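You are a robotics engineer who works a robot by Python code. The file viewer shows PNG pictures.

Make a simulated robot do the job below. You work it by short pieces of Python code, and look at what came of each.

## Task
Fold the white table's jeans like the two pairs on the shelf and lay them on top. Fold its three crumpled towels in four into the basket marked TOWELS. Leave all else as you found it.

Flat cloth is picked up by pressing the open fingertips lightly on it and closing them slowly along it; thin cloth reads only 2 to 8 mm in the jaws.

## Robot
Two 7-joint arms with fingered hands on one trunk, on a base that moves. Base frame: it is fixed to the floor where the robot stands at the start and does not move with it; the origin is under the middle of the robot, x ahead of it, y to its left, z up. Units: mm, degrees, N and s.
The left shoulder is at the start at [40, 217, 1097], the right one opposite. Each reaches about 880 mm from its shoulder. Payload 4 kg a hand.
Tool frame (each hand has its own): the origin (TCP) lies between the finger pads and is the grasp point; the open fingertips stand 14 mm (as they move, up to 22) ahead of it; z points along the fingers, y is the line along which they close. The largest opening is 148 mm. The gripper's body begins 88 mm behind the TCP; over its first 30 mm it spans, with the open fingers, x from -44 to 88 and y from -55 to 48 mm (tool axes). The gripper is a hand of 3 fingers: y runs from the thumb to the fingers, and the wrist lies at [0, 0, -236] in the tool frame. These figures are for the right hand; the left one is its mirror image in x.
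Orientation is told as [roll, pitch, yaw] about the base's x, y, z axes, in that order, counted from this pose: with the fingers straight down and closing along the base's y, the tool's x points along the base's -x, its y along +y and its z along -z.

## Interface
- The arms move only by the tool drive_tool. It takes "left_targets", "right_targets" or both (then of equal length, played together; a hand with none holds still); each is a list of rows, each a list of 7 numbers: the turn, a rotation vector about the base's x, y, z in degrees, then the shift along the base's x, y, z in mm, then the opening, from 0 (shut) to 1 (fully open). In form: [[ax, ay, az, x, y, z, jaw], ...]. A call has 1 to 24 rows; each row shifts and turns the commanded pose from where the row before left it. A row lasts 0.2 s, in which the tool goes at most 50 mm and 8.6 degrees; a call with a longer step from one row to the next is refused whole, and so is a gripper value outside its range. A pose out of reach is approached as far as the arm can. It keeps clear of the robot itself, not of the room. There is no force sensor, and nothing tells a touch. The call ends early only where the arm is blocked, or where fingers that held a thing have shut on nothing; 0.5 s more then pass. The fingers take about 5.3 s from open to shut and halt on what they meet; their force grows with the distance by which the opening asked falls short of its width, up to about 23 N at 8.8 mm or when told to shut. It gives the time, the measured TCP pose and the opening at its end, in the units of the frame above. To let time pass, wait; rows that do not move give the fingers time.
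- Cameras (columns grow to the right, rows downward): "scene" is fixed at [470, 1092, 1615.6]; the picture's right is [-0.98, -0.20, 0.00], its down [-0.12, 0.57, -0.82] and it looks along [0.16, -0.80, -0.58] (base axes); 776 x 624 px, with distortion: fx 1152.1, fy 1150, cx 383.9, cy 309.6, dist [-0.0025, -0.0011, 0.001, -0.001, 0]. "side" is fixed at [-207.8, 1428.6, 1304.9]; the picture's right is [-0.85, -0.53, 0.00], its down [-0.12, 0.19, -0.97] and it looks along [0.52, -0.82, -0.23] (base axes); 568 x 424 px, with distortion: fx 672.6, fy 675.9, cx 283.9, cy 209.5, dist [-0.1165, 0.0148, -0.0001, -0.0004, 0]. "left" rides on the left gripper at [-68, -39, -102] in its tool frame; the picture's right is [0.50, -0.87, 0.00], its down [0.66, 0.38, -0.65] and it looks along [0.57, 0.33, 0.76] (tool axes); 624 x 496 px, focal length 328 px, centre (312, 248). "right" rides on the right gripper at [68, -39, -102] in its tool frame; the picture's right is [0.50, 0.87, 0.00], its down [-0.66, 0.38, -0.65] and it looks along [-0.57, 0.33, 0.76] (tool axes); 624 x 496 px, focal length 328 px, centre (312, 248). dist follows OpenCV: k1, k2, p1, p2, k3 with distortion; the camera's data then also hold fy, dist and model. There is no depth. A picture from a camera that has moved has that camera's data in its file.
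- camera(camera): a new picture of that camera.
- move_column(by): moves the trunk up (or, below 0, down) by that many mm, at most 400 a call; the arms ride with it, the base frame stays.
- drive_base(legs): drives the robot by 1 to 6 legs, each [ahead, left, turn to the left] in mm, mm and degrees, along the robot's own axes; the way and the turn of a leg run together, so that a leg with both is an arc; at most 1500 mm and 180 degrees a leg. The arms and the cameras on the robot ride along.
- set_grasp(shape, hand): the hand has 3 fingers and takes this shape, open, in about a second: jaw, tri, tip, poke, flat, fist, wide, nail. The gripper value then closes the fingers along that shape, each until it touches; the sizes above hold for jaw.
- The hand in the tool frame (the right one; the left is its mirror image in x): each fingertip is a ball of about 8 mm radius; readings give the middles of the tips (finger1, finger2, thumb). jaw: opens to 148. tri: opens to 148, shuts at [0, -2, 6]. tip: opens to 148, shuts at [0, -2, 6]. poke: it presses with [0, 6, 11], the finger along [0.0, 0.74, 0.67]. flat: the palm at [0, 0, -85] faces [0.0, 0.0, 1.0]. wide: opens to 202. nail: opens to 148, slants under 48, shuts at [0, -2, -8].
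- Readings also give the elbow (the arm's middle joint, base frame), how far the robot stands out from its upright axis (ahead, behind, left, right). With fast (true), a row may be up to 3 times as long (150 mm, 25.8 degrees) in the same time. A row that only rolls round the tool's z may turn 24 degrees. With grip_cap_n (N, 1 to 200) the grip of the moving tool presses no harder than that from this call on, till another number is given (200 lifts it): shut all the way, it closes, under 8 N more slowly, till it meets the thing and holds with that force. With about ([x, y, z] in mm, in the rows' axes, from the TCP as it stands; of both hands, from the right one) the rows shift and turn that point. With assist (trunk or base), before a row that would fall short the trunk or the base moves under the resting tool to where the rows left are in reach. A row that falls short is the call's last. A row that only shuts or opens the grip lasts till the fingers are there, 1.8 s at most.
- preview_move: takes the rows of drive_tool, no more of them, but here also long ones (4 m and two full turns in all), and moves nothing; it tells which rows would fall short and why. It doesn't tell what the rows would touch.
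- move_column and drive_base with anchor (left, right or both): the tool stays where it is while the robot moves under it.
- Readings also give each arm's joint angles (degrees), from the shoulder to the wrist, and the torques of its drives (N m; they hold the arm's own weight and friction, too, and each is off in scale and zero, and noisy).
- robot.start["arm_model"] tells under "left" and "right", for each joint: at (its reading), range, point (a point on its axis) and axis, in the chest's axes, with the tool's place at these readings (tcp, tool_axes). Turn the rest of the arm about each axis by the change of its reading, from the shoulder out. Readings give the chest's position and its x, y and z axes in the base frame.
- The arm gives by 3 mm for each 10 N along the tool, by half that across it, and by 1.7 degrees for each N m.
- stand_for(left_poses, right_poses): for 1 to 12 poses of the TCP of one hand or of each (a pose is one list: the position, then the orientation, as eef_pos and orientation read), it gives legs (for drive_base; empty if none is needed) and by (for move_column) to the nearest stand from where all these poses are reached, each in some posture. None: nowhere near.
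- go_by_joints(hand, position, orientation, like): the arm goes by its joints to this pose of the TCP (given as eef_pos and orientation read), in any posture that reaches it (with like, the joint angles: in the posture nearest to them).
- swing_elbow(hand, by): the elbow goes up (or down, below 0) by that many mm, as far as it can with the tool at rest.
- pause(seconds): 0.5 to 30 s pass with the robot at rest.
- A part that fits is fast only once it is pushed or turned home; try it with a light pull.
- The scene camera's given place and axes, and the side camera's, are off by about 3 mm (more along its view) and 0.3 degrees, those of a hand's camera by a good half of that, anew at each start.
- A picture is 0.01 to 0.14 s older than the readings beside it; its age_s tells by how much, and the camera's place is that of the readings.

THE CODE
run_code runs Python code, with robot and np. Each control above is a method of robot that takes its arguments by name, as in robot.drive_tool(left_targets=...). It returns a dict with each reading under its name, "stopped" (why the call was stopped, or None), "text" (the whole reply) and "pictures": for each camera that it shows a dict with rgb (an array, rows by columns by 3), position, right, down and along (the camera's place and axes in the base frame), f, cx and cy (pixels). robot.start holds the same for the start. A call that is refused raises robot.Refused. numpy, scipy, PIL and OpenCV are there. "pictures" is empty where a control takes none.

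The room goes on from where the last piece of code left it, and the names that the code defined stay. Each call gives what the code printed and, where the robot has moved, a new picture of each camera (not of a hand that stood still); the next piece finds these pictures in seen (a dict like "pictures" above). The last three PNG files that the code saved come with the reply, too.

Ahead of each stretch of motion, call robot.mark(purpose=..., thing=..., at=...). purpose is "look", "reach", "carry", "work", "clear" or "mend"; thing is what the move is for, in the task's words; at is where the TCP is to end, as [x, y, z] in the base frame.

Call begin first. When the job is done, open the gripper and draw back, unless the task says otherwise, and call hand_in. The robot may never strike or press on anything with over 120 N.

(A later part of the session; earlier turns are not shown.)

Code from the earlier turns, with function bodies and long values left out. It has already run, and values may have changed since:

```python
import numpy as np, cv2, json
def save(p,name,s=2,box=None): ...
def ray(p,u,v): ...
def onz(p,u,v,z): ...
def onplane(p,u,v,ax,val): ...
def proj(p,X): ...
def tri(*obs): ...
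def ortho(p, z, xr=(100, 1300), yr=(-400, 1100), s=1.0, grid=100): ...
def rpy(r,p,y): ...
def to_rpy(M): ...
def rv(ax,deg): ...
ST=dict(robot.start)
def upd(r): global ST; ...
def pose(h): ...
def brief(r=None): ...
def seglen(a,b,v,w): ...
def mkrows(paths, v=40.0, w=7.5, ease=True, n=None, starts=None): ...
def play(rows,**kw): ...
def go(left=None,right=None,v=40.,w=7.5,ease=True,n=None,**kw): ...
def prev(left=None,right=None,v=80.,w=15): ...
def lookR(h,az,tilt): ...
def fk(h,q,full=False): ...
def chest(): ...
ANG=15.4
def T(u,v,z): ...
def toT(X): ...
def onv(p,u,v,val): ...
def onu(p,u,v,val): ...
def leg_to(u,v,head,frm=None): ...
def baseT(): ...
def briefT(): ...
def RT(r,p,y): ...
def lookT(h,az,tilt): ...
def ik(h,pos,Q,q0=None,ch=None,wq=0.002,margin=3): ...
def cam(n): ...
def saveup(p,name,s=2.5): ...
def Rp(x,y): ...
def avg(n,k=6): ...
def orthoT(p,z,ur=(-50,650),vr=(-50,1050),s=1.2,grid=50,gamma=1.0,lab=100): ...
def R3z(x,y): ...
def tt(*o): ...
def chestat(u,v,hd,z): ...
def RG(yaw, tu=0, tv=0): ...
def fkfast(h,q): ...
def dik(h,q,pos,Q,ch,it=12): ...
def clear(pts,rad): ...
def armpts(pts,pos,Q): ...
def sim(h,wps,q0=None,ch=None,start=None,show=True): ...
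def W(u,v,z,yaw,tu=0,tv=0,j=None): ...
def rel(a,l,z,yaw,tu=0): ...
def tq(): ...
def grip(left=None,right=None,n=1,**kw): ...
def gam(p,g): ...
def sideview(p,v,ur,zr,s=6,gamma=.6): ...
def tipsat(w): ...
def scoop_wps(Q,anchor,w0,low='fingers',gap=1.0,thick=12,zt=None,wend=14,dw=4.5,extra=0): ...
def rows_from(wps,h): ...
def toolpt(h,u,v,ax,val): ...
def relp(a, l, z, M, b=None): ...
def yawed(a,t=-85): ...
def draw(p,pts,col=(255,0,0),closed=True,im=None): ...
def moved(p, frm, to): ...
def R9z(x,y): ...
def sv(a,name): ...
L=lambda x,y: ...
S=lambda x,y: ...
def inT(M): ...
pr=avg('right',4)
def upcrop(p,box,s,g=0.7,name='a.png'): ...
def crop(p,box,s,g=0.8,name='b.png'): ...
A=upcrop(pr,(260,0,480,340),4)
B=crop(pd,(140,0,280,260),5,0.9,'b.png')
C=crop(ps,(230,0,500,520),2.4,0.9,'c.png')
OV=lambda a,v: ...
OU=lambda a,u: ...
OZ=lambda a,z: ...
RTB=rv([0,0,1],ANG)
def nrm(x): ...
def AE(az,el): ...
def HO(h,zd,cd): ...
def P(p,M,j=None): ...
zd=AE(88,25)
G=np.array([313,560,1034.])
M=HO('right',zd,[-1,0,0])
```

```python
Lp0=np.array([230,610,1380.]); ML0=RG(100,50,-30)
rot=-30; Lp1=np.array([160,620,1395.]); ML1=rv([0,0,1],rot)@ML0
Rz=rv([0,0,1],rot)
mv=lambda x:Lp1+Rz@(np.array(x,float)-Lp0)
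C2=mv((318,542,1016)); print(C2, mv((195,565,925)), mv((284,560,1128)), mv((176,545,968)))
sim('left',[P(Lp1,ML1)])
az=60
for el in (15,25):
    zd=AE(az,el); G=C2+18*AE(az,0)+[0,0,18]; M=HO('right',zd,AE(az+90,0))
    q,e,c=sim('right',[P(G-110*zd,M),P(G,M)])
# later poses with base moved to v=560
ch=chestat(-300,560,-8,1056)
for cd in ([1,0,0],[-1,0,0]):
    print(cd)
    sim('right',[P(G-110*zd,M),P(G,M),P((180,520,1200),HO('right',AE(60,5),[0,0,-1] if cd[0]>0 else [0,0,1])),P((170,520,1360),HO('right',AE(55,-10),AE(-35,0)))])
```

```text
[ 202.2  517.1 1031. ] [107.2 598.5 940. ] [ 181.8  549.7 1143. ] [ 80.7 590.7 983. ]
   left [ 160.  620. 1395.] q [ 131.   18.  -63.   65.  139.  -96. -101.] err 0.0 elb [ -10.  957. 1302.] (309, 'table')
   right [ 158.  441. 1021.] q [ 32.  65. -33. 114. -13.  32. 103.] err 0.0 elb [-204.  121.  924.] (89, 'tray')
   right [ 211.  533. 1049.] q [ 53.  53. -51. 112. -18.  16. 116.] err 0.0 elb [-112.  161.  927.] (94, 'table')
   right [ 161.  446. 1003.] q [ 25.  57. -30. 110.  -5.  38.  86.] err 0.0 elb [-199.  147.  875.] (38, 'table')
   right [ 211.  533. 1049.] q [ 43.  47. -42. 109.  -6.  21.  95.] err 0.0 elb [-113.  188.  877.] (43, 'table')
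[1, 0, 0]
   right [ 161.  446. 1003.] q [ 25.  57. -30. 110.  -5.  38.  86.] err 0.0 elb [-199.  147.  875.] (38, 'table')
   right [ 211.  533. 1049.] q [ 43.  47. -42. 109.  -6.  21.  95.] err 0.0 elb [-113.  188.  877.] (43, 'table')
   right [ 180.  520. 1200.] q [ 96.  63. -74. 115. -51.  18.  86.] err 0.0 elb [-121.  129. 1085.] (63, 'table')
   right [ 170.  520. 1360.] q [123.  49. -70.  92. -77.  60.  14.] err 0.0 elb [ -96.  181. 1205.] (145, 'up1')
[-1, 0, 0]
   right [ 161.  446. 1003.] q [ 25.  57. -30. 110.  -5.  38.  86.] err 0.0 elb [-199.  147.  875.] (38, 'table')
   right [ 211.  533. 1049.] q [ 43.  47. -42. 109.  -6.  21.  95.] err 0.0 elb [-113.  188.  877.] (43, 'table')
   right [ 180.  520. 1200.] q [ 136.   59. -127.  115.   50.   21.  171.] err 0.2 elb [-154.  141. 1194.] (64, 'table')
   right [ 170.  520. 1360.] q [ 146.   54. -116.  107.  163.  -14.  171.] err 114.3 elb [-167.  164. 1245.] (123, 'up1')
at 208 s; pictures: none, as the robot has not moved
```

```python
rot=-12; Lp1=np.array([150,612,1400.]); ML1=rv([0,0,1],rot)@ML0; Rz=rv([0,0,1],rot)
C2=mv((318,542,1016)); az=78; el=20
zd=AE(az,el); G=C2+18*AE(az,0)+[0,0,18]; MR=HO('right',zd,AE(az+90,0))
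print(C2,G)
ql,e1,c1=sim('left',[P(Lp1,ML1)])
qr,e2,c2=sim('right',[P(G-110*zd,MR)])
sim('right',[P(G-110*zd,MR),P(G,MR)])
if max(e1,e2)<3 and min(c1[0],c2[0])>15:
    robot.mark(purpose='reach',thing='corner of the orange towel',at=list(T(*G)))
    r=go(left=[P(Lp1,ML1,0)],right=[P(G-110*zd,MR,0.5)],v=20,w=6)
    briefT()
```

```text
[ 221.9  527.2 1036. ] [ 225.7  544.8 1054. ]
   left [ 150.  612. 1400.] q [139.  17. -72.  72. 131. -95. -79.] err 0.0 elb [ -42.  950. 1335.] (309, 'table')
   right [ 204.  444. 1016.] q [ 47.  50. -40.  84. -30.  70. 101.] err 0.0 elb [-114.  173.  901.] (56, 'table')
   right [ 204.  444. 1016.] q [ 47.  50. -40.  84. -30.  70. 101.] err 0.0 elb [-114.  173.  901.] (56, 'table')
   right [ 226.  545. 1054.] q [ 54.  41. -45.  91. -30.  51. 112.] err 0.0 elb [-64. 212. 902.] (51, 'table')
left T [ 149.9  610.9 1400.6] rpyT [-50.9  34.   71.4] open 9.6 elbowT [ -42.9  951.5 1336. ] q [139.7, 16.8, -70.8, 72.3, 130.2, -95.6, -78.4]
right T [ 204.3  444.8 1015.8] rpyT [113.1  27.8  -0.6] open 73.3 elbowT [-116.2  173.1  902. ] q [46.2, 50.4, -39.9, 85.4, -29.2, 69.7, 100.4]
baseT [-321.3  667.3   -3.4] chest z 1055.6 t 212.3 stopped None
at 213 s; pictures: scene, right, left, side
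```

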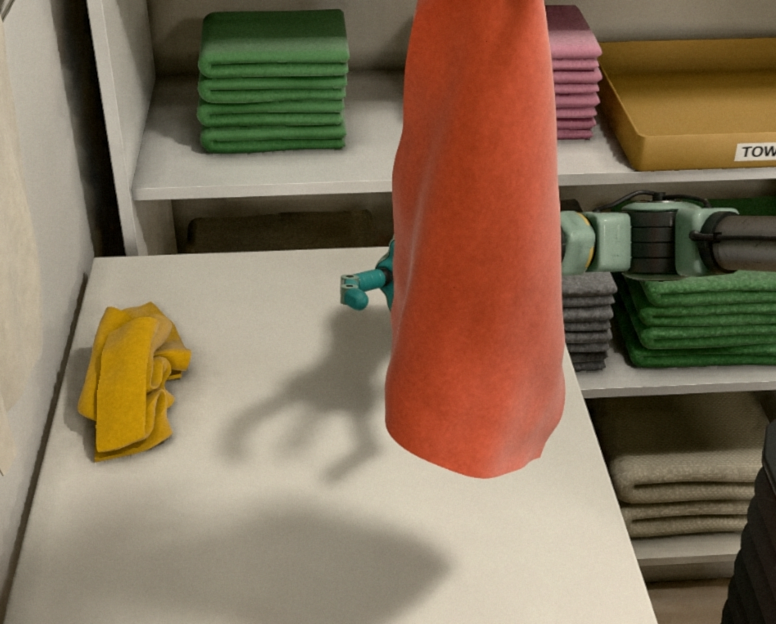

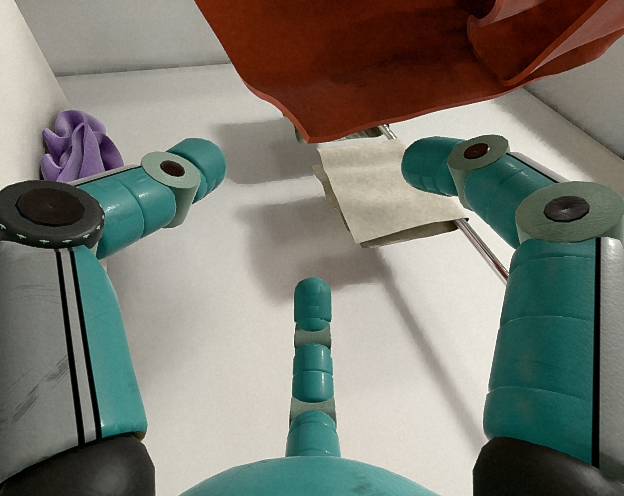

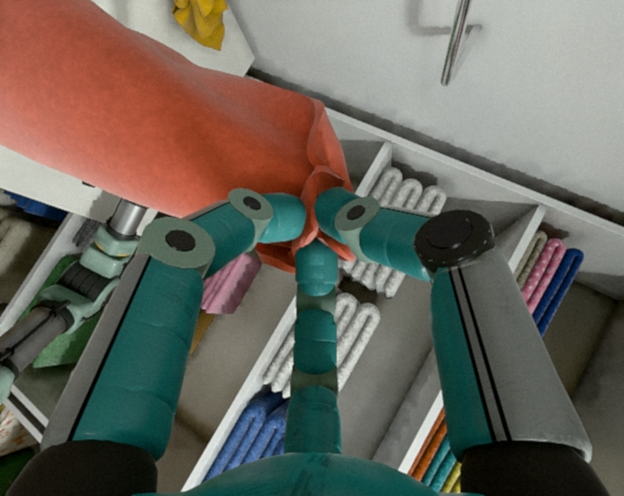

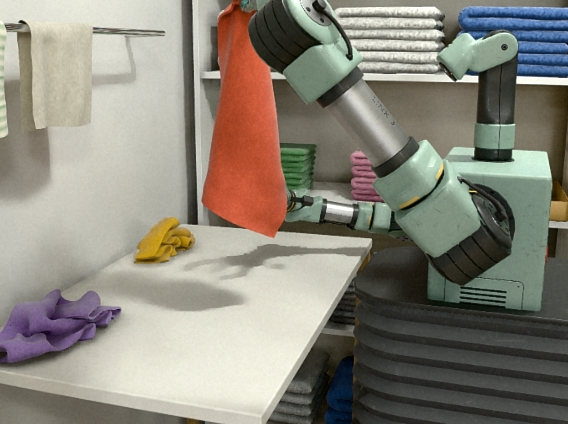

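```python
pr0=pr
import time
for i in range(3):
    pr=cam('right'); a=pr['rgb'].astype(int); m=(a[...,0]>a[...,1]*1.6)&(a[...,0]>60); m[170:]=False; m[:,380:]=False
    ys,xs=np.nonzero(m); k=ys.argmax(); print(xs[ys==ys.max()].mean(),ys.max())
    time.sleep(0.5)
pr=avg('right',3); ps=avg('scene',2); pd=avg('side',3)
A2=crop(pr,(160,0,624,200),2.6,0.65,'a.png')
print(toT(pr['position']))
print(proj(pr,T(*C2)))
```

```text
110.5 166
60.0 169
110.0 166
[108.2 366.7 979.6]
[[295.3 139.9]]
at 214 s; pictures: a.png
```

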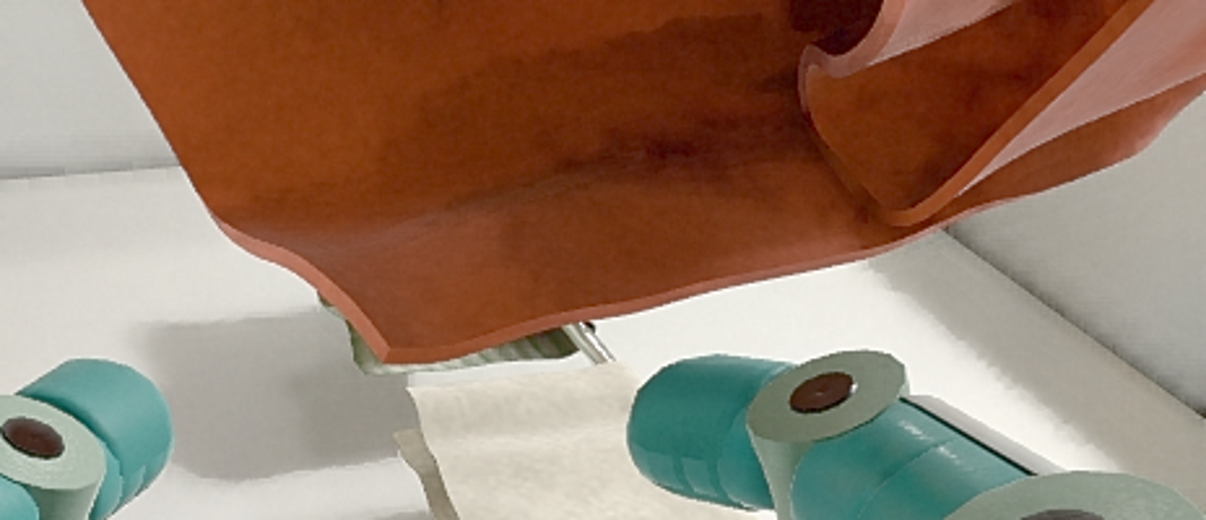

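```python
def movedT(p,f_pt,Rm):
    q=dict(p); q['position']=T(*f_pt(toT(np.array(p['position']))))
    for k in ('right','down','along'): q[k]=Rm@np.array(p[k])
    return q
pm=movedT(pr0,mv,Rz)
a0=A(643,920)
print(tt((pm,a0[1],a0[2]),A2(385,358)))
for z in (1034,1036,1040,1044): print(z,OZ(A2(385,358),z))
for pt in [(300,265),(215,215),(600,312)]:
    print(pt,[OZ(A2(*pt),z).tolist() for z in (1025,1030,1036)])
print('long edge',[OV(A2(600,312),v).tolist() for v in (500,520,540)])
C=crop(ps,(330,100,600,500),3,0.9,'c.png')
B=crop(pd,(180,100,340,260),6,0.9,'b.png')
```

```text
(array([ 209.3,  512. , 1036.6]), [1.4, 1.4])
1034 [ 204.  503. 1034.]
1036 [ 208.  508. 1036.]
1040 [ 215.  518. 1040.]
1044 [ 222.  528. 1044.]
(300, 265) [[199.0, 531.0, 1025.0], [209.0, 549.0, 1030.0], [221.0, 571.0, 1036.0]]
(215, 215) [[233.0, 625.0, 1025.0], [247.0, 653.0, 1030.0], [263.0, 687.0, 1036.0]]
(600, 312) [[150.0, 428.0, 1025.0], [154.0, 435.0, 1030.0], [160.0, 443.0, 1036.0]]
long edge [[199.0, 500.0, 1079.0], [212.0, 520.0, 1094.0], [226.0, 540.0, 1108.0]]
at 214 s; pictures: c.png, b.png
```

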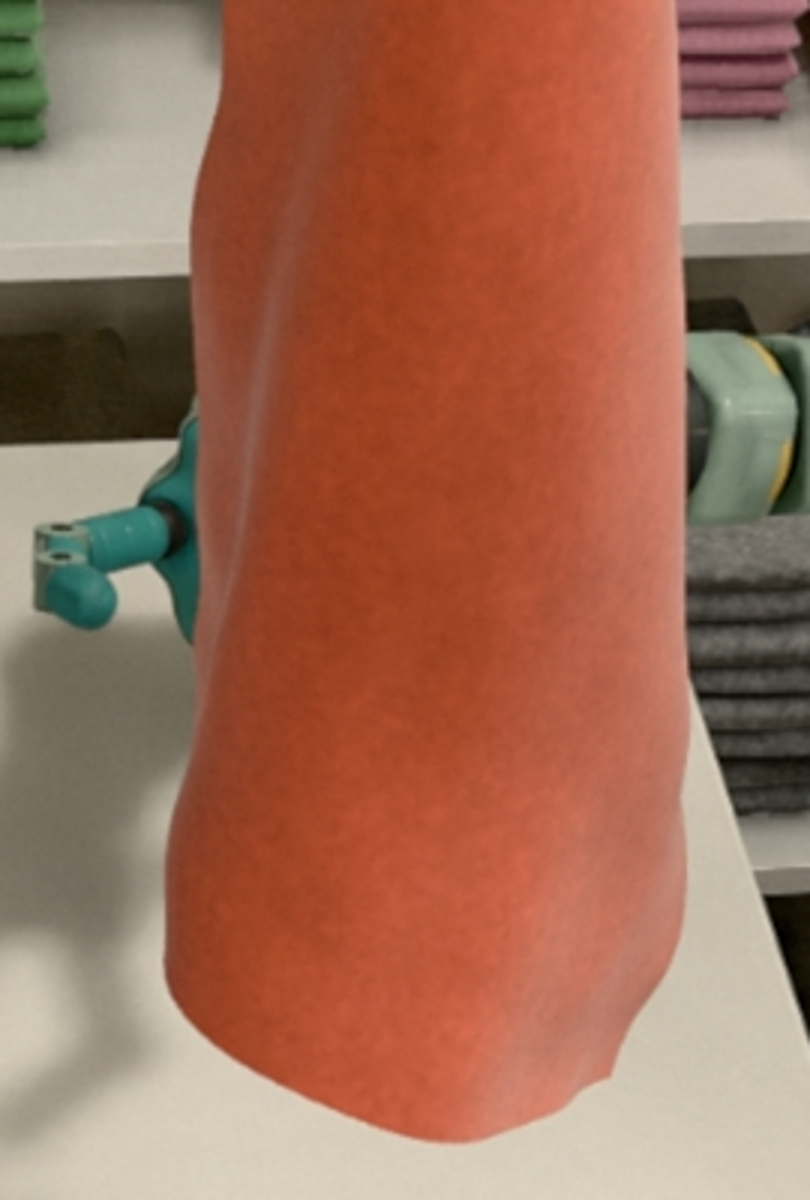

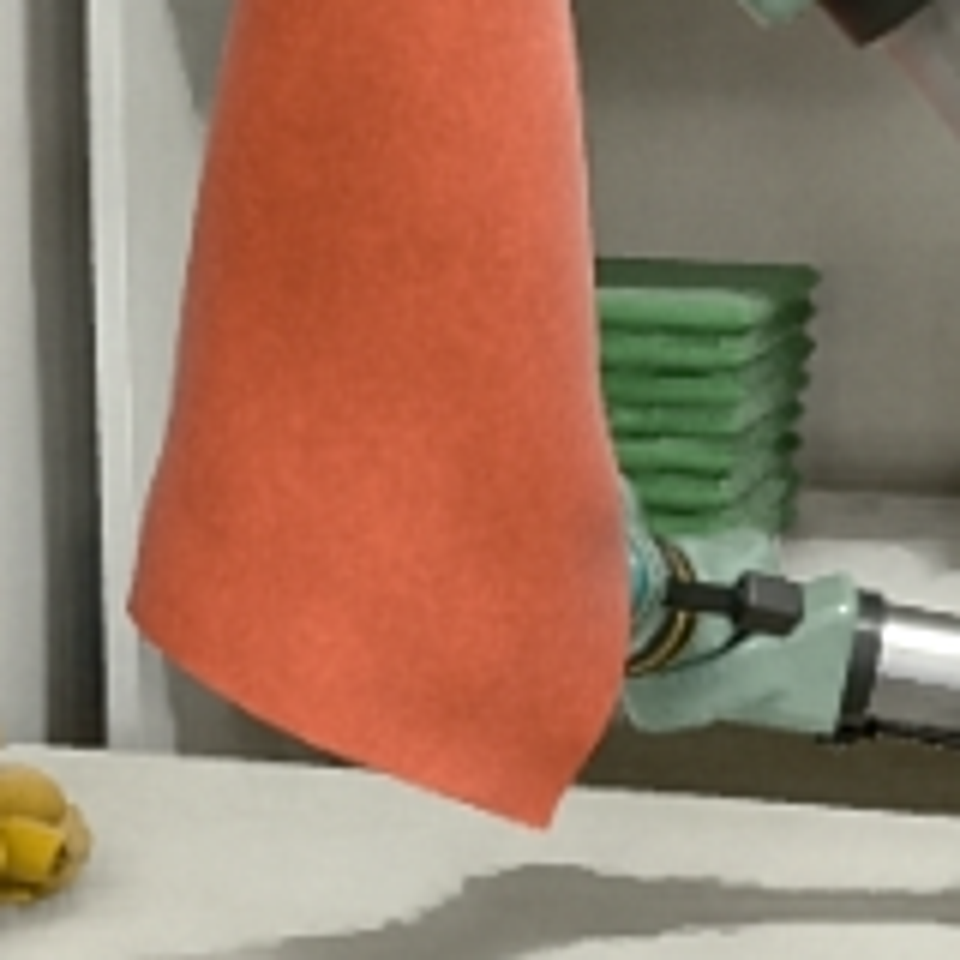

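```python
G=np.array([206,527,1053.])
robot.mark(purpose='reach',thing='corner of the orange towel',at=list(T(*G)))
r=go(right=[P(G-40*zd,MR,0.45),P(G,MR,0.4)],v=18,w=6)
briefT()
pr2=avg('right',2)
A3=crop(pr2,(140,60,500,360),3,0.65,'a.png')
print(proj(pr2,T(209.3,512,1036.6)))
```

```text
left T [ 149.7  611.5 1400.1] rpyT [-50.7  33.9  71.5] open 9.6 elbowT [ -43.1  950.6 1336. ] q [139.8, 16.8, -70.9, 72.3, 130.4, -95.8, -78.4]
right T [ 205.3  527.1 1053.5] rpyT [112.6  28.3  -0.7] open 59.8 elbowT [-86.2 191.8 906. ] q [51.4, 46.2, -43.7, 96.0, -27.6, 50.9, 111.3]
baseT [-321.3  667.3   -3.4] chest z 1055.6 t 216.0 stopped None
[[283.2 273.4]]
at 216 s; pictures: scene, right, side, a.png
```

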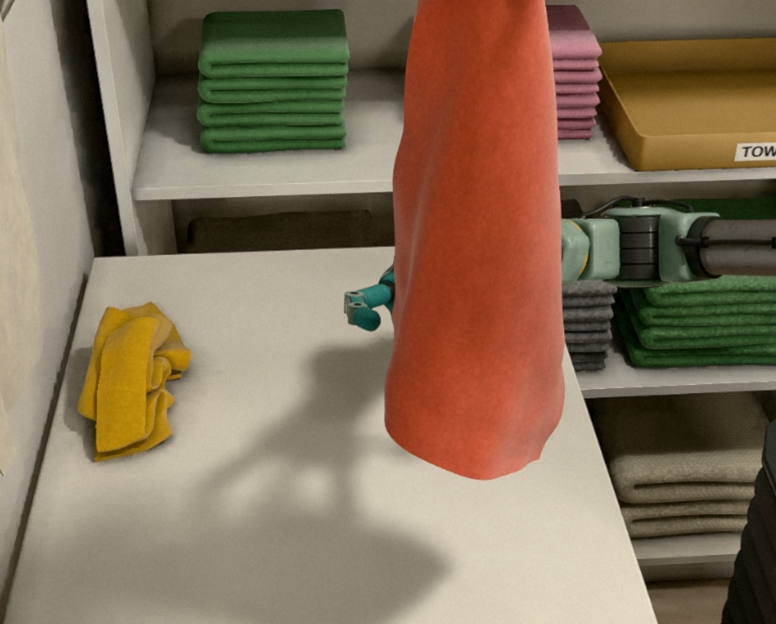

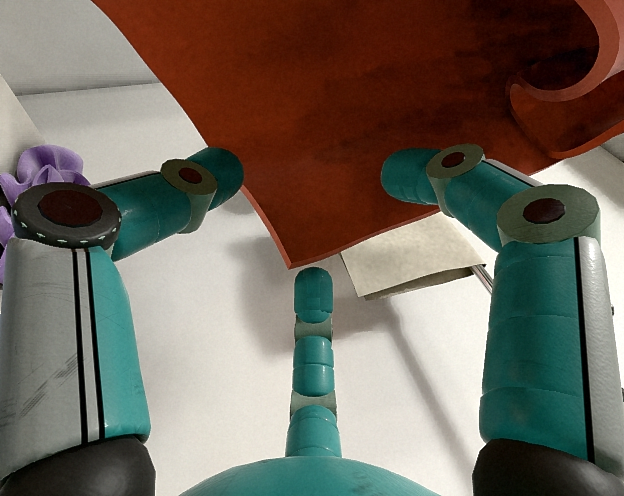

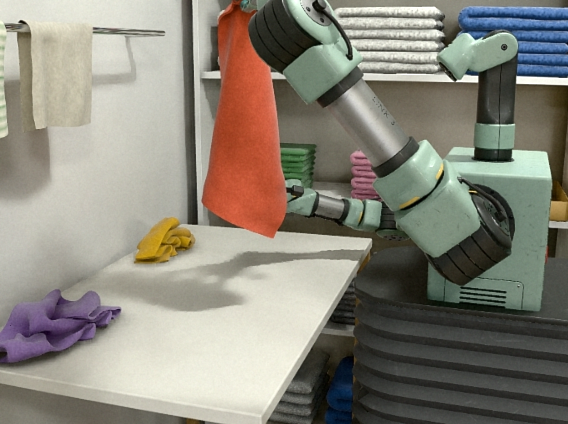

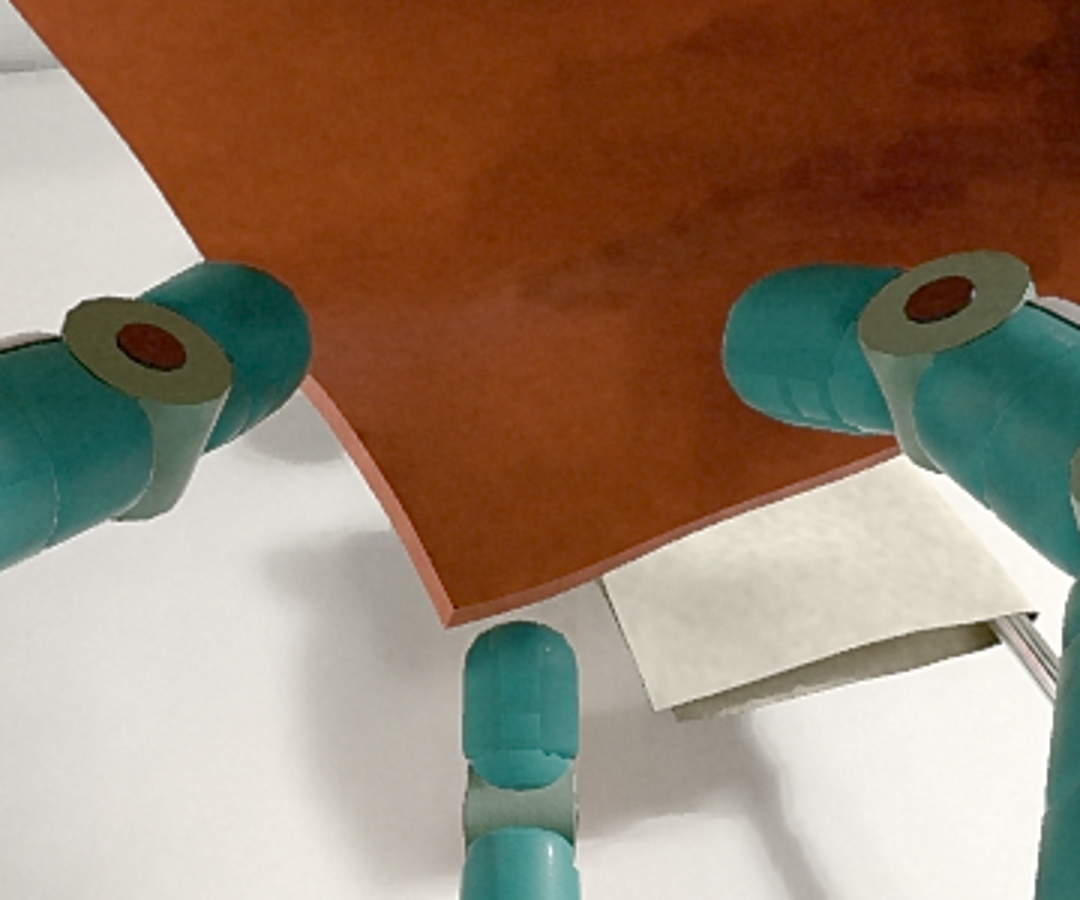

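```python
X,res=tt(A2(385,358),A3(452,617)); print(X,res)
tipc=G+6*zd; print('tip centre',tipc,'rel',tipc-X)
d=tipc-X
if 12<d[1]<30 and 10<d[2]<28:
    grip(left=None,right=0.0,n=2); briefT()
```

```text
[ 216.2  519.4 1041.2] [0.5, 0.5]
tip centre [ 207.2  532.5 1055.1] rel [-9.  13.1 13.9]
left T [ 149.5  611.4 1400.2] rpyT [-50.8  33.9  71.5] open 9.6 elbowT [ -43.1  950.6 1336. ] q [139.8, 16.8, -70.9, 72.3, 130.4, -95.8, -78.4]
right T [ 205.6  526.7 1053.8] rpyT [112.6  28.3  -0.8] open 0.0 elbowT [-86.2 191.8 907. ] q [51.5, 46.2, -43.7, 96.0, -27.6, 50.9, 111.3]
baseT [-321.3  667.3   -3.4] chest z 1055.6 t 219.5 stopped None
at 220 s; pictures: scene, right, side
```

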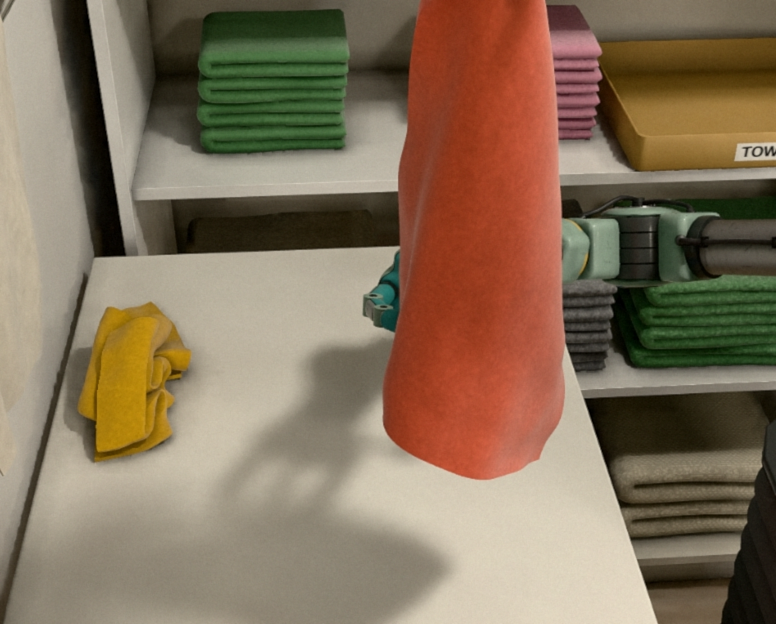

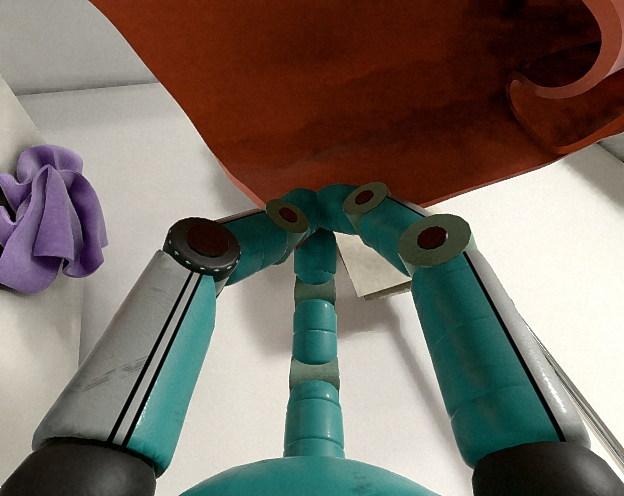

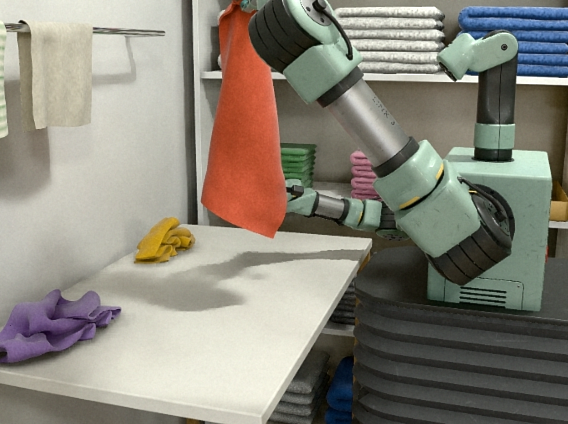

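```python
pr3=avg('right',6); A4=crop(pr3,(230,140,410,300),6,0.5,'a.png')
ps=avg('scene',3); C=crop(ps,(330,230,450,380),6,0.7,'c.png')
print(ST['right'].keys() if isinstance(ST.get('right'),dict) else ST.keys())
print(ST.get('text','')[:1500])
```

```text
dict_keys(['stopped', 'text', 'clock', 'left_eef_pos', 'left_orientation', 'left_opening', 'left_shape', 'left_fingertips', 'left_joint angles', 'left_joint torques', 'left_elbow', 'right_eef_pos', 'right_orientation', 'right_opening', 'right_shape', 'right_fingertips', 'right_joint angles', 'right_joint torques', 'right_elbow', 'trunk travel left (down, up)', 'robot x, y, heading', 'stands out', 'chest position', 'chest axes', 'pictures', 'arm_model', "left joints allow a turn about the tool's z of", "right joints allow a turn about the tool's z of"])
clock: 219.5
left_eef_pos: [521.8, 397.2, 1400.2]
left_orientation: [-50.8, 33.9, 86.9]
left_opening: 9.6
left_shape: jaw
left_fingertips: [[-5.7, 7.5, 5.1], [12.9, 3.6, 3.3], [-0.6, -9.6, 4.8]]
left_joint angles: [139.8, 16.8, -70.9, 72.3, 130.4, -95.8, -78.4]
left_joint torques: [10.97, 0.84, 3.75, -3.18, -0.41, 0.32, -0.01]
left_elbow: [246.0, 673.0, 1336.0]
right_eef_pos: [598.3, 330.4, 1053.8]
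right_orientation: [112.6, 28.3, 14.6]
right_opening: 0.0
right_shape: jaw
right_fingertips: [[5.7, 4.7, 7.4], [-10.9, 8.2, 7.4], [-0.6, -3.4, 7.0]]
right_joint angles: [51.5, 46.2, -43.7, 96.0, -27.6, 50.9, 111.3]
right_joint torques: [14.5, 6.58, 4.73, 2.1, 0.78, 0.41, -0.07]
right_elbow: [406.0, -70.0, 907.0]
right joints allow a turn about the tool's z of: [130.0, -310.0]
trunk travel left (down, up): [-226.0, 280.0]
robot x, y, heading: [53.0, 326.0, 12.0]
stands out: [590.0, 280.0, 370.0, 550.0]
chest position: [54.8, 329.4, 1055.6]
chest axes: [[0.9775, 0.2109, -0.0041], [-0.2109, 0.9775, 0.001], [0.0042, -0.0001, 1.0]]
at 220 s; pictures: a.png, c.png
```

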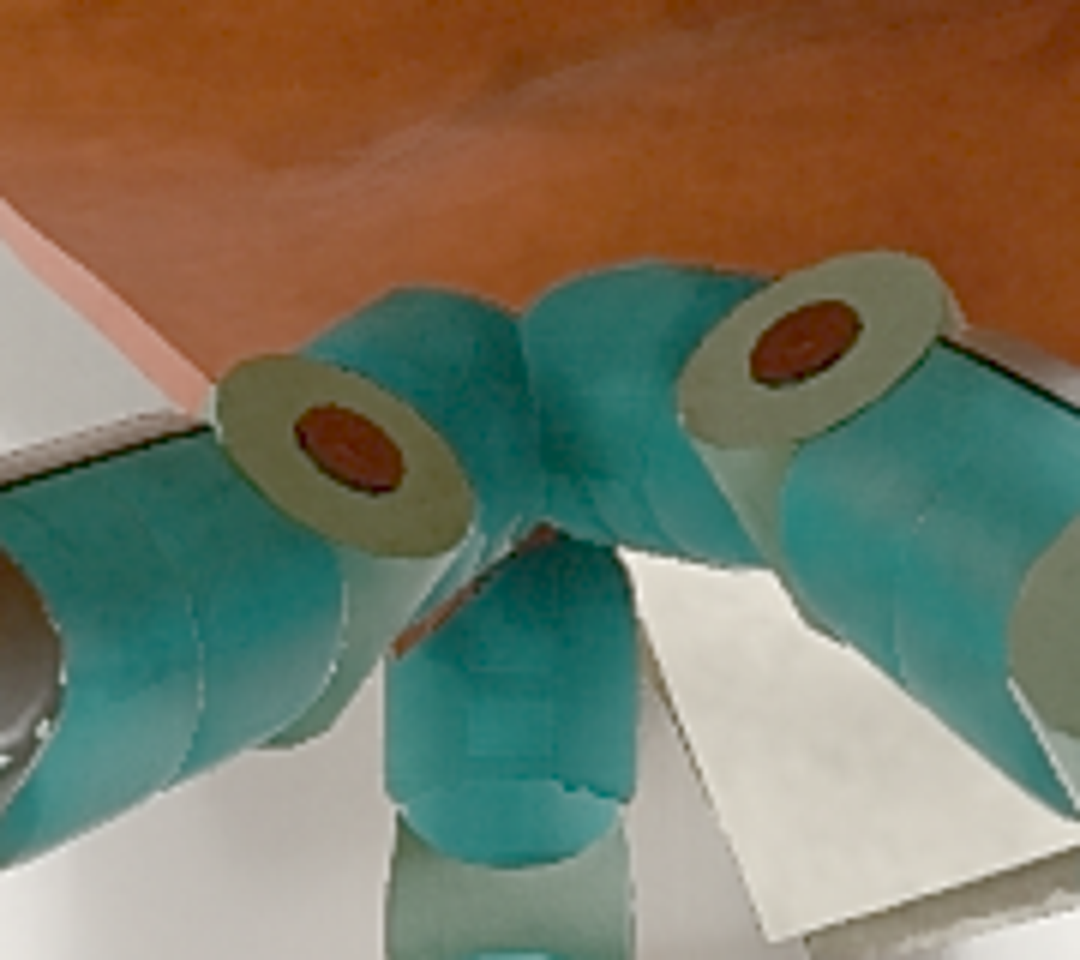

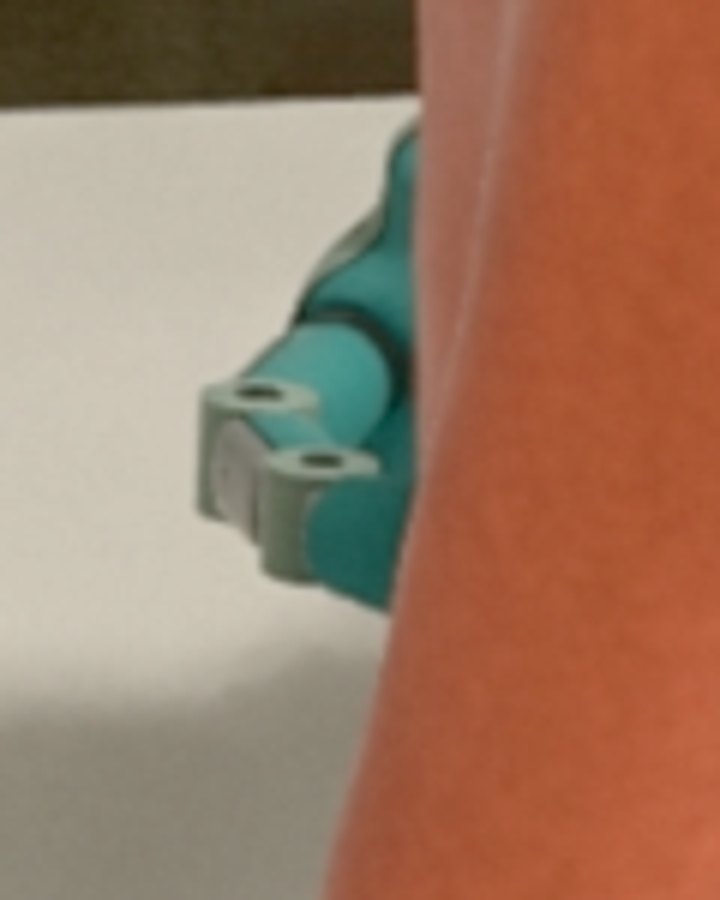

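```python
def hz(tu,tv): return nrm([np.tan(np.radians(tu)),np.tan(np.radians(tv)),-1])
wr=[P((200,480,1150),HO('right',AE(76,0),nrm([-1,0.2,-0.3]))),P((180,460,1240),HO('right',AE(70,-20),nrm([-0.7,0,-0.8]))),P((170,470,1290),HO('right',AE(65,-35),nrm([0,-0.5,-0.8])))]
wl=[P((140,720,1340),ML1),P((120,780,1230),HO('left',AE(-35,-20),[0.5,0.6,0.6])),P((110,760,1150),HO('left',AE(-45,-10),[0.6,0.6,0.4]))]
print('left cam dir now',RTB.T@ML1@nrm([-0.866,-0.5,0]),RTB.T@ML1[:,2])
qr,_,_=sim('right',wr); ql,_,_=sim('left',wl)
for (bu,bv,hd,cz) in [(-290,570,-10,1176)]:
    ch=chestat(bu,bv,hd,cz)
    print('--- stand',bu,bv,hd,cz)
    # poses carried with base
    fr=[P((170,400,1400),HO('right',AE(65,-35),nrm([0,-0.5,-0.8]))),P((160,440,1400),HO('right',AE(65,-40),AE(-25,0))),
        P((60,325,1350),HO('right',hz(20,40),[1,0,0])),P((320,325,1080),HO('right',hz(20,35),[1,0,0])),P((200,325,1040),HO('right',hz(20,35),[1,0,0])),P((50,325,830),HO('right',hz(35,35),[1,0,0]))]
    sim('right',fr,q0=qr,ch=ch)
    for cd in ([1,0,0],[-1,0,0]):
        fl=[P((130,620,1130),HO('left',AE(-70,10),cd)),P((160,500,1130),HO('left',AE(-70,10),cd)),
            P((60,590,1350),HO('left',hz(20,-30),cd)),P((320,590,1080),HO('left',hz(20,-25),cd)),P((200,590,1040),HO('left',hz(20,-25),cd)),P((50,590,830),HO('left',hz(35,-25),cd))]
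        sim('left',fl,q0=ql,ch=ch)
```

```text
left cam dir now [ 0.6  0.8 -0.2] [ 0.6 -0.6 -0.5]
   right [ 200.  480. 1150.] q [ 79.  56. -55.  93. -45.  60. 122.] err 0.0 elb [ -88.  150. 1029.] (94, 'table')
   right [ 180.  460. 1240.] q [106.  53. -62.  85. -70.  83. 106.] err 0.0 elb [ -84.  162. 1134.] (158, 'up1')
   right [ 170.  470. 1290.] q [122.  44. -69.  73. -85. 103.  56.] err 0.0 elb [ -75.  206. 1216.] (159, 'up1')
   left [ 140.  720. 1340.] q [134.  36. -69.  94. 131. -94. -77.] err 0.0 elb [ -44. 1064. 1281.] (309, 'table')
   left [ 120.  780. 1230.] q [ 117.   54.  -60.  131.  107.  -88. -105.] err 0.0 elb [ -55. 1153. 1178.] (291, 'table')
   left [ 110.  760. 1150.] q [  94.   62.  -55.  143.   82.  -63. -103.] err 17.0 elb [ -64. 1184. 1089.] (256, 'table')
--- stand -290 570 -10 1176
   right [ 170.  400. 1400.] q [119.  37. -66.  79. -82.  97.  63.] err 0.0 elb [ -69.  107. 1336.] (63, 'up1')
   right [ 160.  440. 1400.] q [121.  32. -66.  79. -86. 100.  -9.] err 0.2 elb [ -56.  135. 1355.] (85, 'up1')
   right [  60.  325. 1350.] q [122.  52. -66.  95. -84. 113. -36.] err 0.0 elb [-141.   48. 1319.] (23, 'up1')
   right [ 320.  325. 1080.] q [ 93.  33. -78.  66. -94.  88. -59.] err 0.0 elb [  -9.  120. 1201.] (22, 'up1')
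   right [ 200.  325. 1040.] q [ 86.  52. -76. 102. -97.  78. -38.] err 0.0 elb [ -94.   42. 1168.] (36, 'up1')
   right [ 50. 325. 830.] q [  46.   70.  -81.  133. -146.   39.    3.] err 0.0 elb [-239.    2. 1075.] (37, 'up1')
   left [ 130.  620. 1130.] q [  26.   68.  -36.  140.   30.    0. -105.] err 16.7 elb [ -71. 1087. 1051.] (208, 'table')
   left [ 160.  500. 1130.] q [  42.   43.  -48.  134.   32.  -23. -103.] err 0.0 elb [ 23. 969. 980.] (111, 'table')
   left [  60.  590. 1350.] q [ 140.   39.  -77.  109.  157. -103. -109.] err 0.1 elb [   3.  949. 1413.] (158, 'table')
   left [ 320.  590. 1080.] q [  95.   38.  -79.   95.  114.  -89. -142.] err 0.0 elb [ 117.  922. 1212.] (273, 'wall')
   left [ 200.  590. 1040.] q [  95.   45.  -83.  124.  105.  -87. -119.] err 0.0 elb [  98.  960. 1205.] (297, 'wall')
   left [ 50. 590. 830.] q [  68.   30. -119.  143.   43. -109.  -64.] err 42.1 elb [ 107.  880. 1042.] (79, 'table')
   left [ 130.  620. 1130.] q [  43.   73.  -58.  140.  -87.  -11. -162.] err 62.4 elb [ -58. 1095. 1094.] (230, 'table')
   left [ 160.  500. 1130.] q [ 101.   45. -126.  134.  -47.  -53. -171.] err 0.2 elb [  93.  967. 1216.] (230, 'table')
   left [  60.  590. 1350.] q [ 133.   38.  -67.  110.  -94.  110. -171.] err 11.7 elb [  28.  940. 1394.] (275, 'table')
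   left [ 320.  590. 1080.] q [ 122.   36. -120.  102.  -98.   53. -171.] err 37.7 elb [  83.  920. 1329.] (273, 'wall')
   left [ 200.  590. 1040.] q [ 131.   36. -131.  124. -104.   43. -150.] err 34.3 elb [  59.  927. 1364.] (297, 'wall')
   left [ 50. 590. 830.] q [  95.   33. -124.  143. -163.   85. -123.] err 145.2 elb [ 128.  897. 1191.] (79, 'table')
at 220 s; pictures: none, as the robot has not moved
```

```python
def foldposes(h,vc,u0,hw=130,tv=35):
    s=1 if h=='right' else -1; v=vc-s*hw; cd=[1,0,0]
    return [P((u0+20,v,1340),HO(h,hz(25,s*tv),cd)),P((u0+290,v,1080),HO(h,hz(20,s*tv),cd)),P((u0+150,v,1030),HO(h,hz(20,s*tv),cd)),P((u0+15,v,830),HO(h,hz(35,s*tv*0.8),cd))]
qr0=np.array([121,32,-66,79,-86,100,-9.]); ql0=np.array([140,39,-77,109,157,-103,-109.])
for (bu,bv,hd,cz) in [(-340,560,-5,1150),(-340,560,-10,1100),(-380,580,-8,1130),(-321,667,-3.4,1130),(-321,667,-15,1130)]:
    for vc in (470,520):
        ch=chestat(bu,bv,hd,cz); out=[]
        for h,q0,tv in (('right',qr0,38),('left',ql0,25)):
            q,e,c=sim(h,foldposes(h,vc,90,tv=tv),q0=q0,ch=ch,show=False); out.append((round(e,1),c,np.round(q).tolist()))
        print((bu,bv,hd,cz),vc,out)
```

```text
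(-340, 560, -5, 1150) 470 [(np.float64(18.3), (55, 'up1'), [58.0, 62.0, -82.0, 126.0, -145.0, 51.0, 3.0]), (np.float64(0.2), (80, 'table'), [65.0, 37.0, -92.0, 135.0, 57.0, -99.0, -99.0])]
(-340, 560, -5, 1150) 520 [(np.float64(8.9), (65, 'tray'), [60.0, 55.0, -85.0, 128.0, -155.0, 58.0, 12.0]), (np.float64(0.0), (80, 'table'), [51.0, 46.0, -75.0, 138.0, 57.0, -98.0, -114.0])]
(-340, 560, -10, 1100) 470 [(np.float64(48.7), (34, 'tray'), [67.0, 57.0, -81.0, 126.0, -137.0, 58.0, -3.0]), (np.float64(0.0), (80, 'table'), [74.0, 42.0, -93.0, 143.0, 67.0, -104.0, -90.0])]
(-340, 560, -10, 1100) 520 [(np.float64(39.7), (46, 'tray'), [69.0, 50.0, -84.0, 128.0, -147.0, 63.0, 7.0]), (np.float64(13.4), (80, 'table'), [70.0, 53.0, -88.0, 143.0, 64.0, -96.0, -102.0])]
(-380, 580, -8, 1130) 470 [(np.float64(80.2), (62, 'tray'), [61.0, 57.0, -77.0, 116.0, -132.0, 52.0, -11.0]), (np.float64(21.4), (44, 'table'), [39.0, 29.0, -52.0, 130.0, 67.0, -119.0, -119.0])]
(-380, 580, -8, 1130) 520 [(np.float64(70.1), (72, 'tray'), [64.0, 51.0, -81.0, 119.0, -142.0, 56.0, -1.0]), (np.float64(21.2), (53, 'table'), [30.0, 32.0, -39.0, 133.0, 69.0, -119.0, -129.0])]
(-321, 667, -3.4, 1130) 470 [(np.float64(30.3), (75, 'table'), [59.0, 80.0, -82.0, 122.0, -116.0, 37.0, -21.0]), (np.float64(0.1), (80, 'table'), [80.0, 14.0, -105.0, 128.0, 65.0, -103.0, -78.0])]
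(-321, 667, -3.4, 1130) 520 [(np.float64(12.2), (75, 'table'), [59.0, 75.0, -82.0, 127.0, -133.0, 43.0, -5.0]), (np.float64(0.1), (80, 'table'), [75.0, 24.0, -101.0, 134.0, 63.0, -105.0, -84.0])]
(-321, 667, -15, 1130) 470 [(np.float64(74.5), (75, 'table'), [59.0, 63.0, -74.0, 114.0, -115.0, 49.0, -32.0]), (np.float64(0.0), (80, 'table'), [79.0, 24.0, -106.0, 136.0, 68.0, -112.0, -66.0])]
(-321, 667, -15, 1130) 520 [(np.float64(57.5), (75, 'table'), [61.0, 58.0, -78.0, 119.0, -127.0, 51.0, -18.0]), (np.float64(0.0), (80, 'table'), [74.0, 34.0, -102.0, 142.0, 65.0, -113.0, -72.0])]
at 220 s; pictures: none, as the robot has not moved
```

```python
wr=[P((200,480,1150),HO('right',AE(76,0),nrm([-1,0.2,-0.3])),0),P((180,470,1250),HO('right',AE(70,-20),nrm([-0.7,0,-0.8])),0),P((170,480,1310),HO('right',AE(65,-35),nrm([0,-0.5,-0.8])),0)]
wl=[P((150,720,1350),ML1,0),P((160,780,1260),HO('left',AE(-38,-30),[0.55,0.8,-0.1]),0),P((170,760,1180),HO('left',AE(-42,-28),[0.6,0.75,0]),0)]
print([round(np.linalg.norm(a[0]-b[0])) for a,b in zip(wr,wl)])
qr,e1,c1=sim('right',wr); ql,e2,c2=sim('left',wl)
if max(e1,e2)<3 and min(c1[0],c2[0])>15:
    robot.mark(purpose='work',thing='orange towel',at=list(T(170,480,1310)))
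    r=go(left=wl,right=wr,v=28,w=7); briefT()
```

```text
[316, 311, 309]
   right [ 200.  480. 1150.] q [ 79.  56. -55.  93. -45.  60. 122.] err 0.0 elb [ -88.  150. 1029.] (94, 'table')
   right [ 180.  470. 1250.] q [107.  52. -62.  84. -70.  82. 108.] err 0.0 elb [ -79.  168. 1142.] (160, 'up1')
   right [ 170.  480. 1310.] q [125.  41. -70.  69. -85. 105.  56.] err 0.0 elb [ -73.  220. 1233.] (162, 'up1')
   left [ 150.  720. 1350.] q [134.  35. -69.  90. 132. -95. -79.] err 0.0 elb [ -42. 1057. 1284.] (309, 'table')
   left [ 160.  780. 1260.] q [125.  49. -69. 111. 121. -89. -78.] err 0.0 elb [ -50. 1128. 1216.] (302, 'table')
   left [ 170.  760. 1180.] q [112.  52. -67. 122. 108. -78. -84.] err 0.0 elb [ -33. 1142. 1160.] (280, 'table')
left T [ 170.6  760.3 1180.2] rpyT [-58.   27.5  64. ] open 9.9 elbowT [ -32.7 1142.7 1161. ] q [112.4, 51.9, -66.4, 122.9, 108.0, -79.2, -83.2]
right T [ 170.5  480.3 1309.5] rpyT [ 22.5 -51.4  37. ] open 0.0 elbowT [ -74.1  220.6 1233. ] q [125.1, 41.2, -69.4, 69.8, -85.5, 105.7, 55.9]
baseT [-321.3  667.3   -3.4] chest z 1055.5 t 224.5 stopped None
at 225 s; pictures: scene, right, left, side
```

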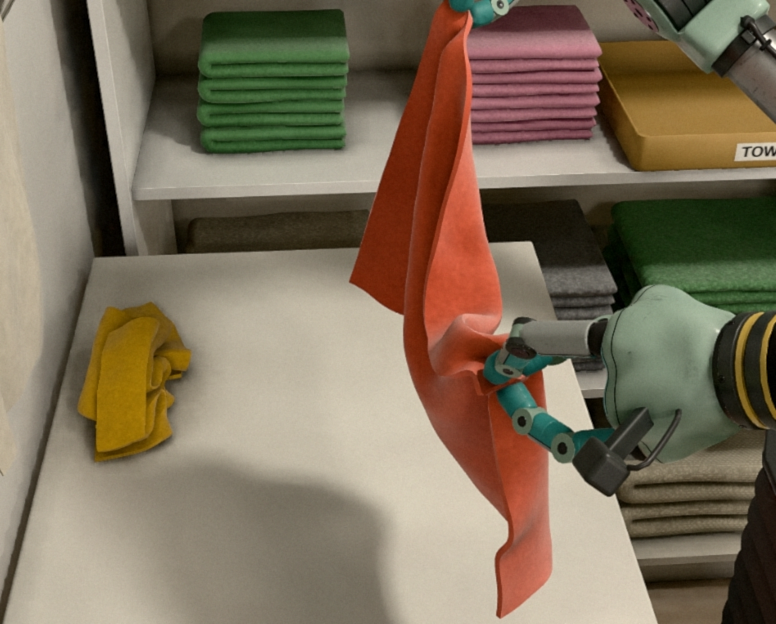

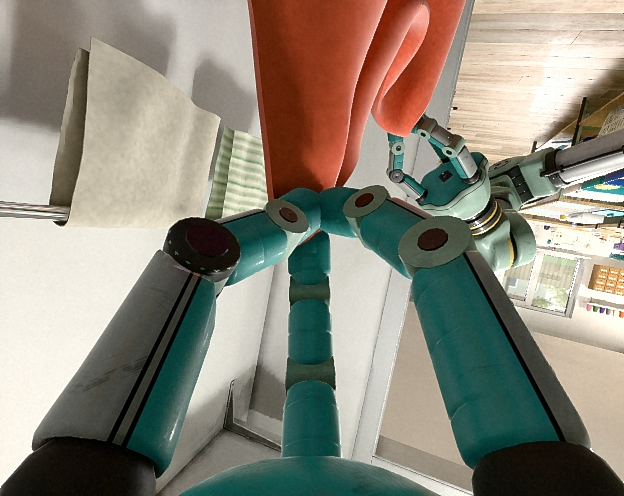

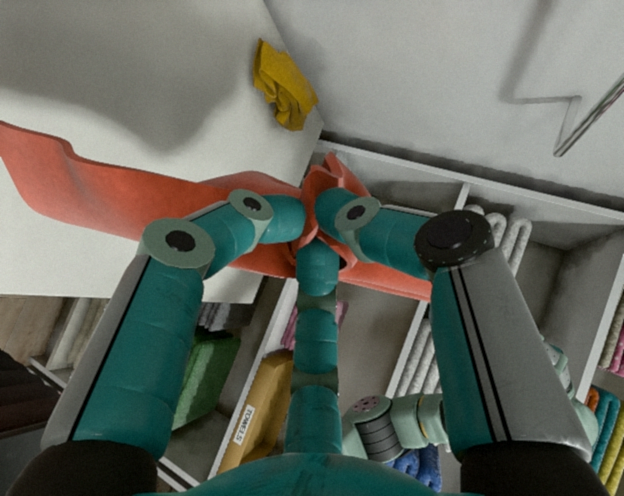

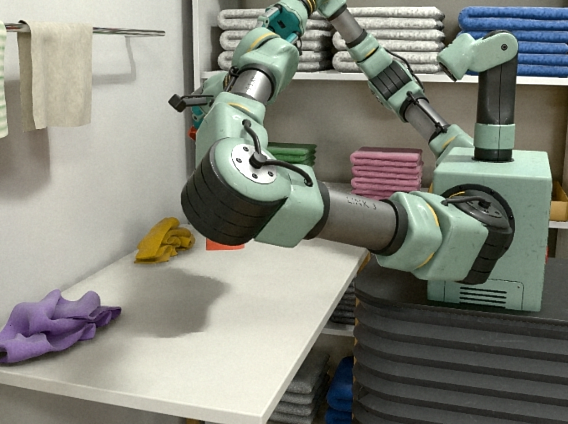

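```python
robot.mark(purpose='carry',thing='orange towel',at=list(T(150,412,1420)))
upd(robot.move_column(by=110))
lg=leg_to(-315,570,ANG+0); print(lg)
upd(robot.drive_base(legs=[lg] if np.ndim(lg)==1 else lg)); briefT()
wr=[P((160,430,1425),HO('right',AE(65,-32),nrm([0.6,-0.5,-0.5])),0),P((170,440,1430),HO('right',AE(65,-30),AE(-25,0)),0)]
wl=[P((120,720,1270),HO('left',AE(-42,-28),[0.6,0.75,0]),0.4),P((130,720,1190),HO('left',AE(-45,-15),[0.6,0.6,0.1]),0.5)]
qr,e1,c1=sim('right',wr); ql,e2,c2=sim('left',wl)
```

```text
[9.218973453769255, -97.07457526000482, 3.4000000000000057]
left T [ 170.4  693.6 1288.7] rpyT [-58.1  27.5  67.3] open 9.9 elbowT [ -55.5 1063.9 1273. ] q [113.2, 52.2, -67.5, 123.1, 107.8, -78.4, -83.3]
right T [ 186.8  414.3 1418.9] rpyT [ 22.3 -51.7  40.7] open 0.0 elbowT [ -41.6  139.  1341. ] q [124.7, 41.4, -68.8, 70.1, -85.7, 105.6, 56.0]
baseT [-317.4  576.3    0.1] chest z 1164.4 t 229.6 stopped None
   right [ 160.  430. 1425.] q [123.  44. -64.  80. -86.  99.  28.] err 0.2 elb [ -47.  126. 1331.] (101, 'up1')
   right [ 170.  440. 1430.] q [122.  42. -63.  80. -87.  96.  -6.] err 0.2 elb [ -38.  133. 1328.] (102, 'up1')
   left [ 120.  720. 1270.] q [112.  61. -65. 131. 113. -75. -88.] err 0.0 elb [ -96. 1099. 1251.] (382, 'table')
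   left [ 130.  720. 1190.] q [ 85.  71. -61. 143.  77. -49. -99.] err 0.1 elb [-131. 1128. 1167.] (340, 'table')
at 230 s; pictures: scene, right, left, side
```

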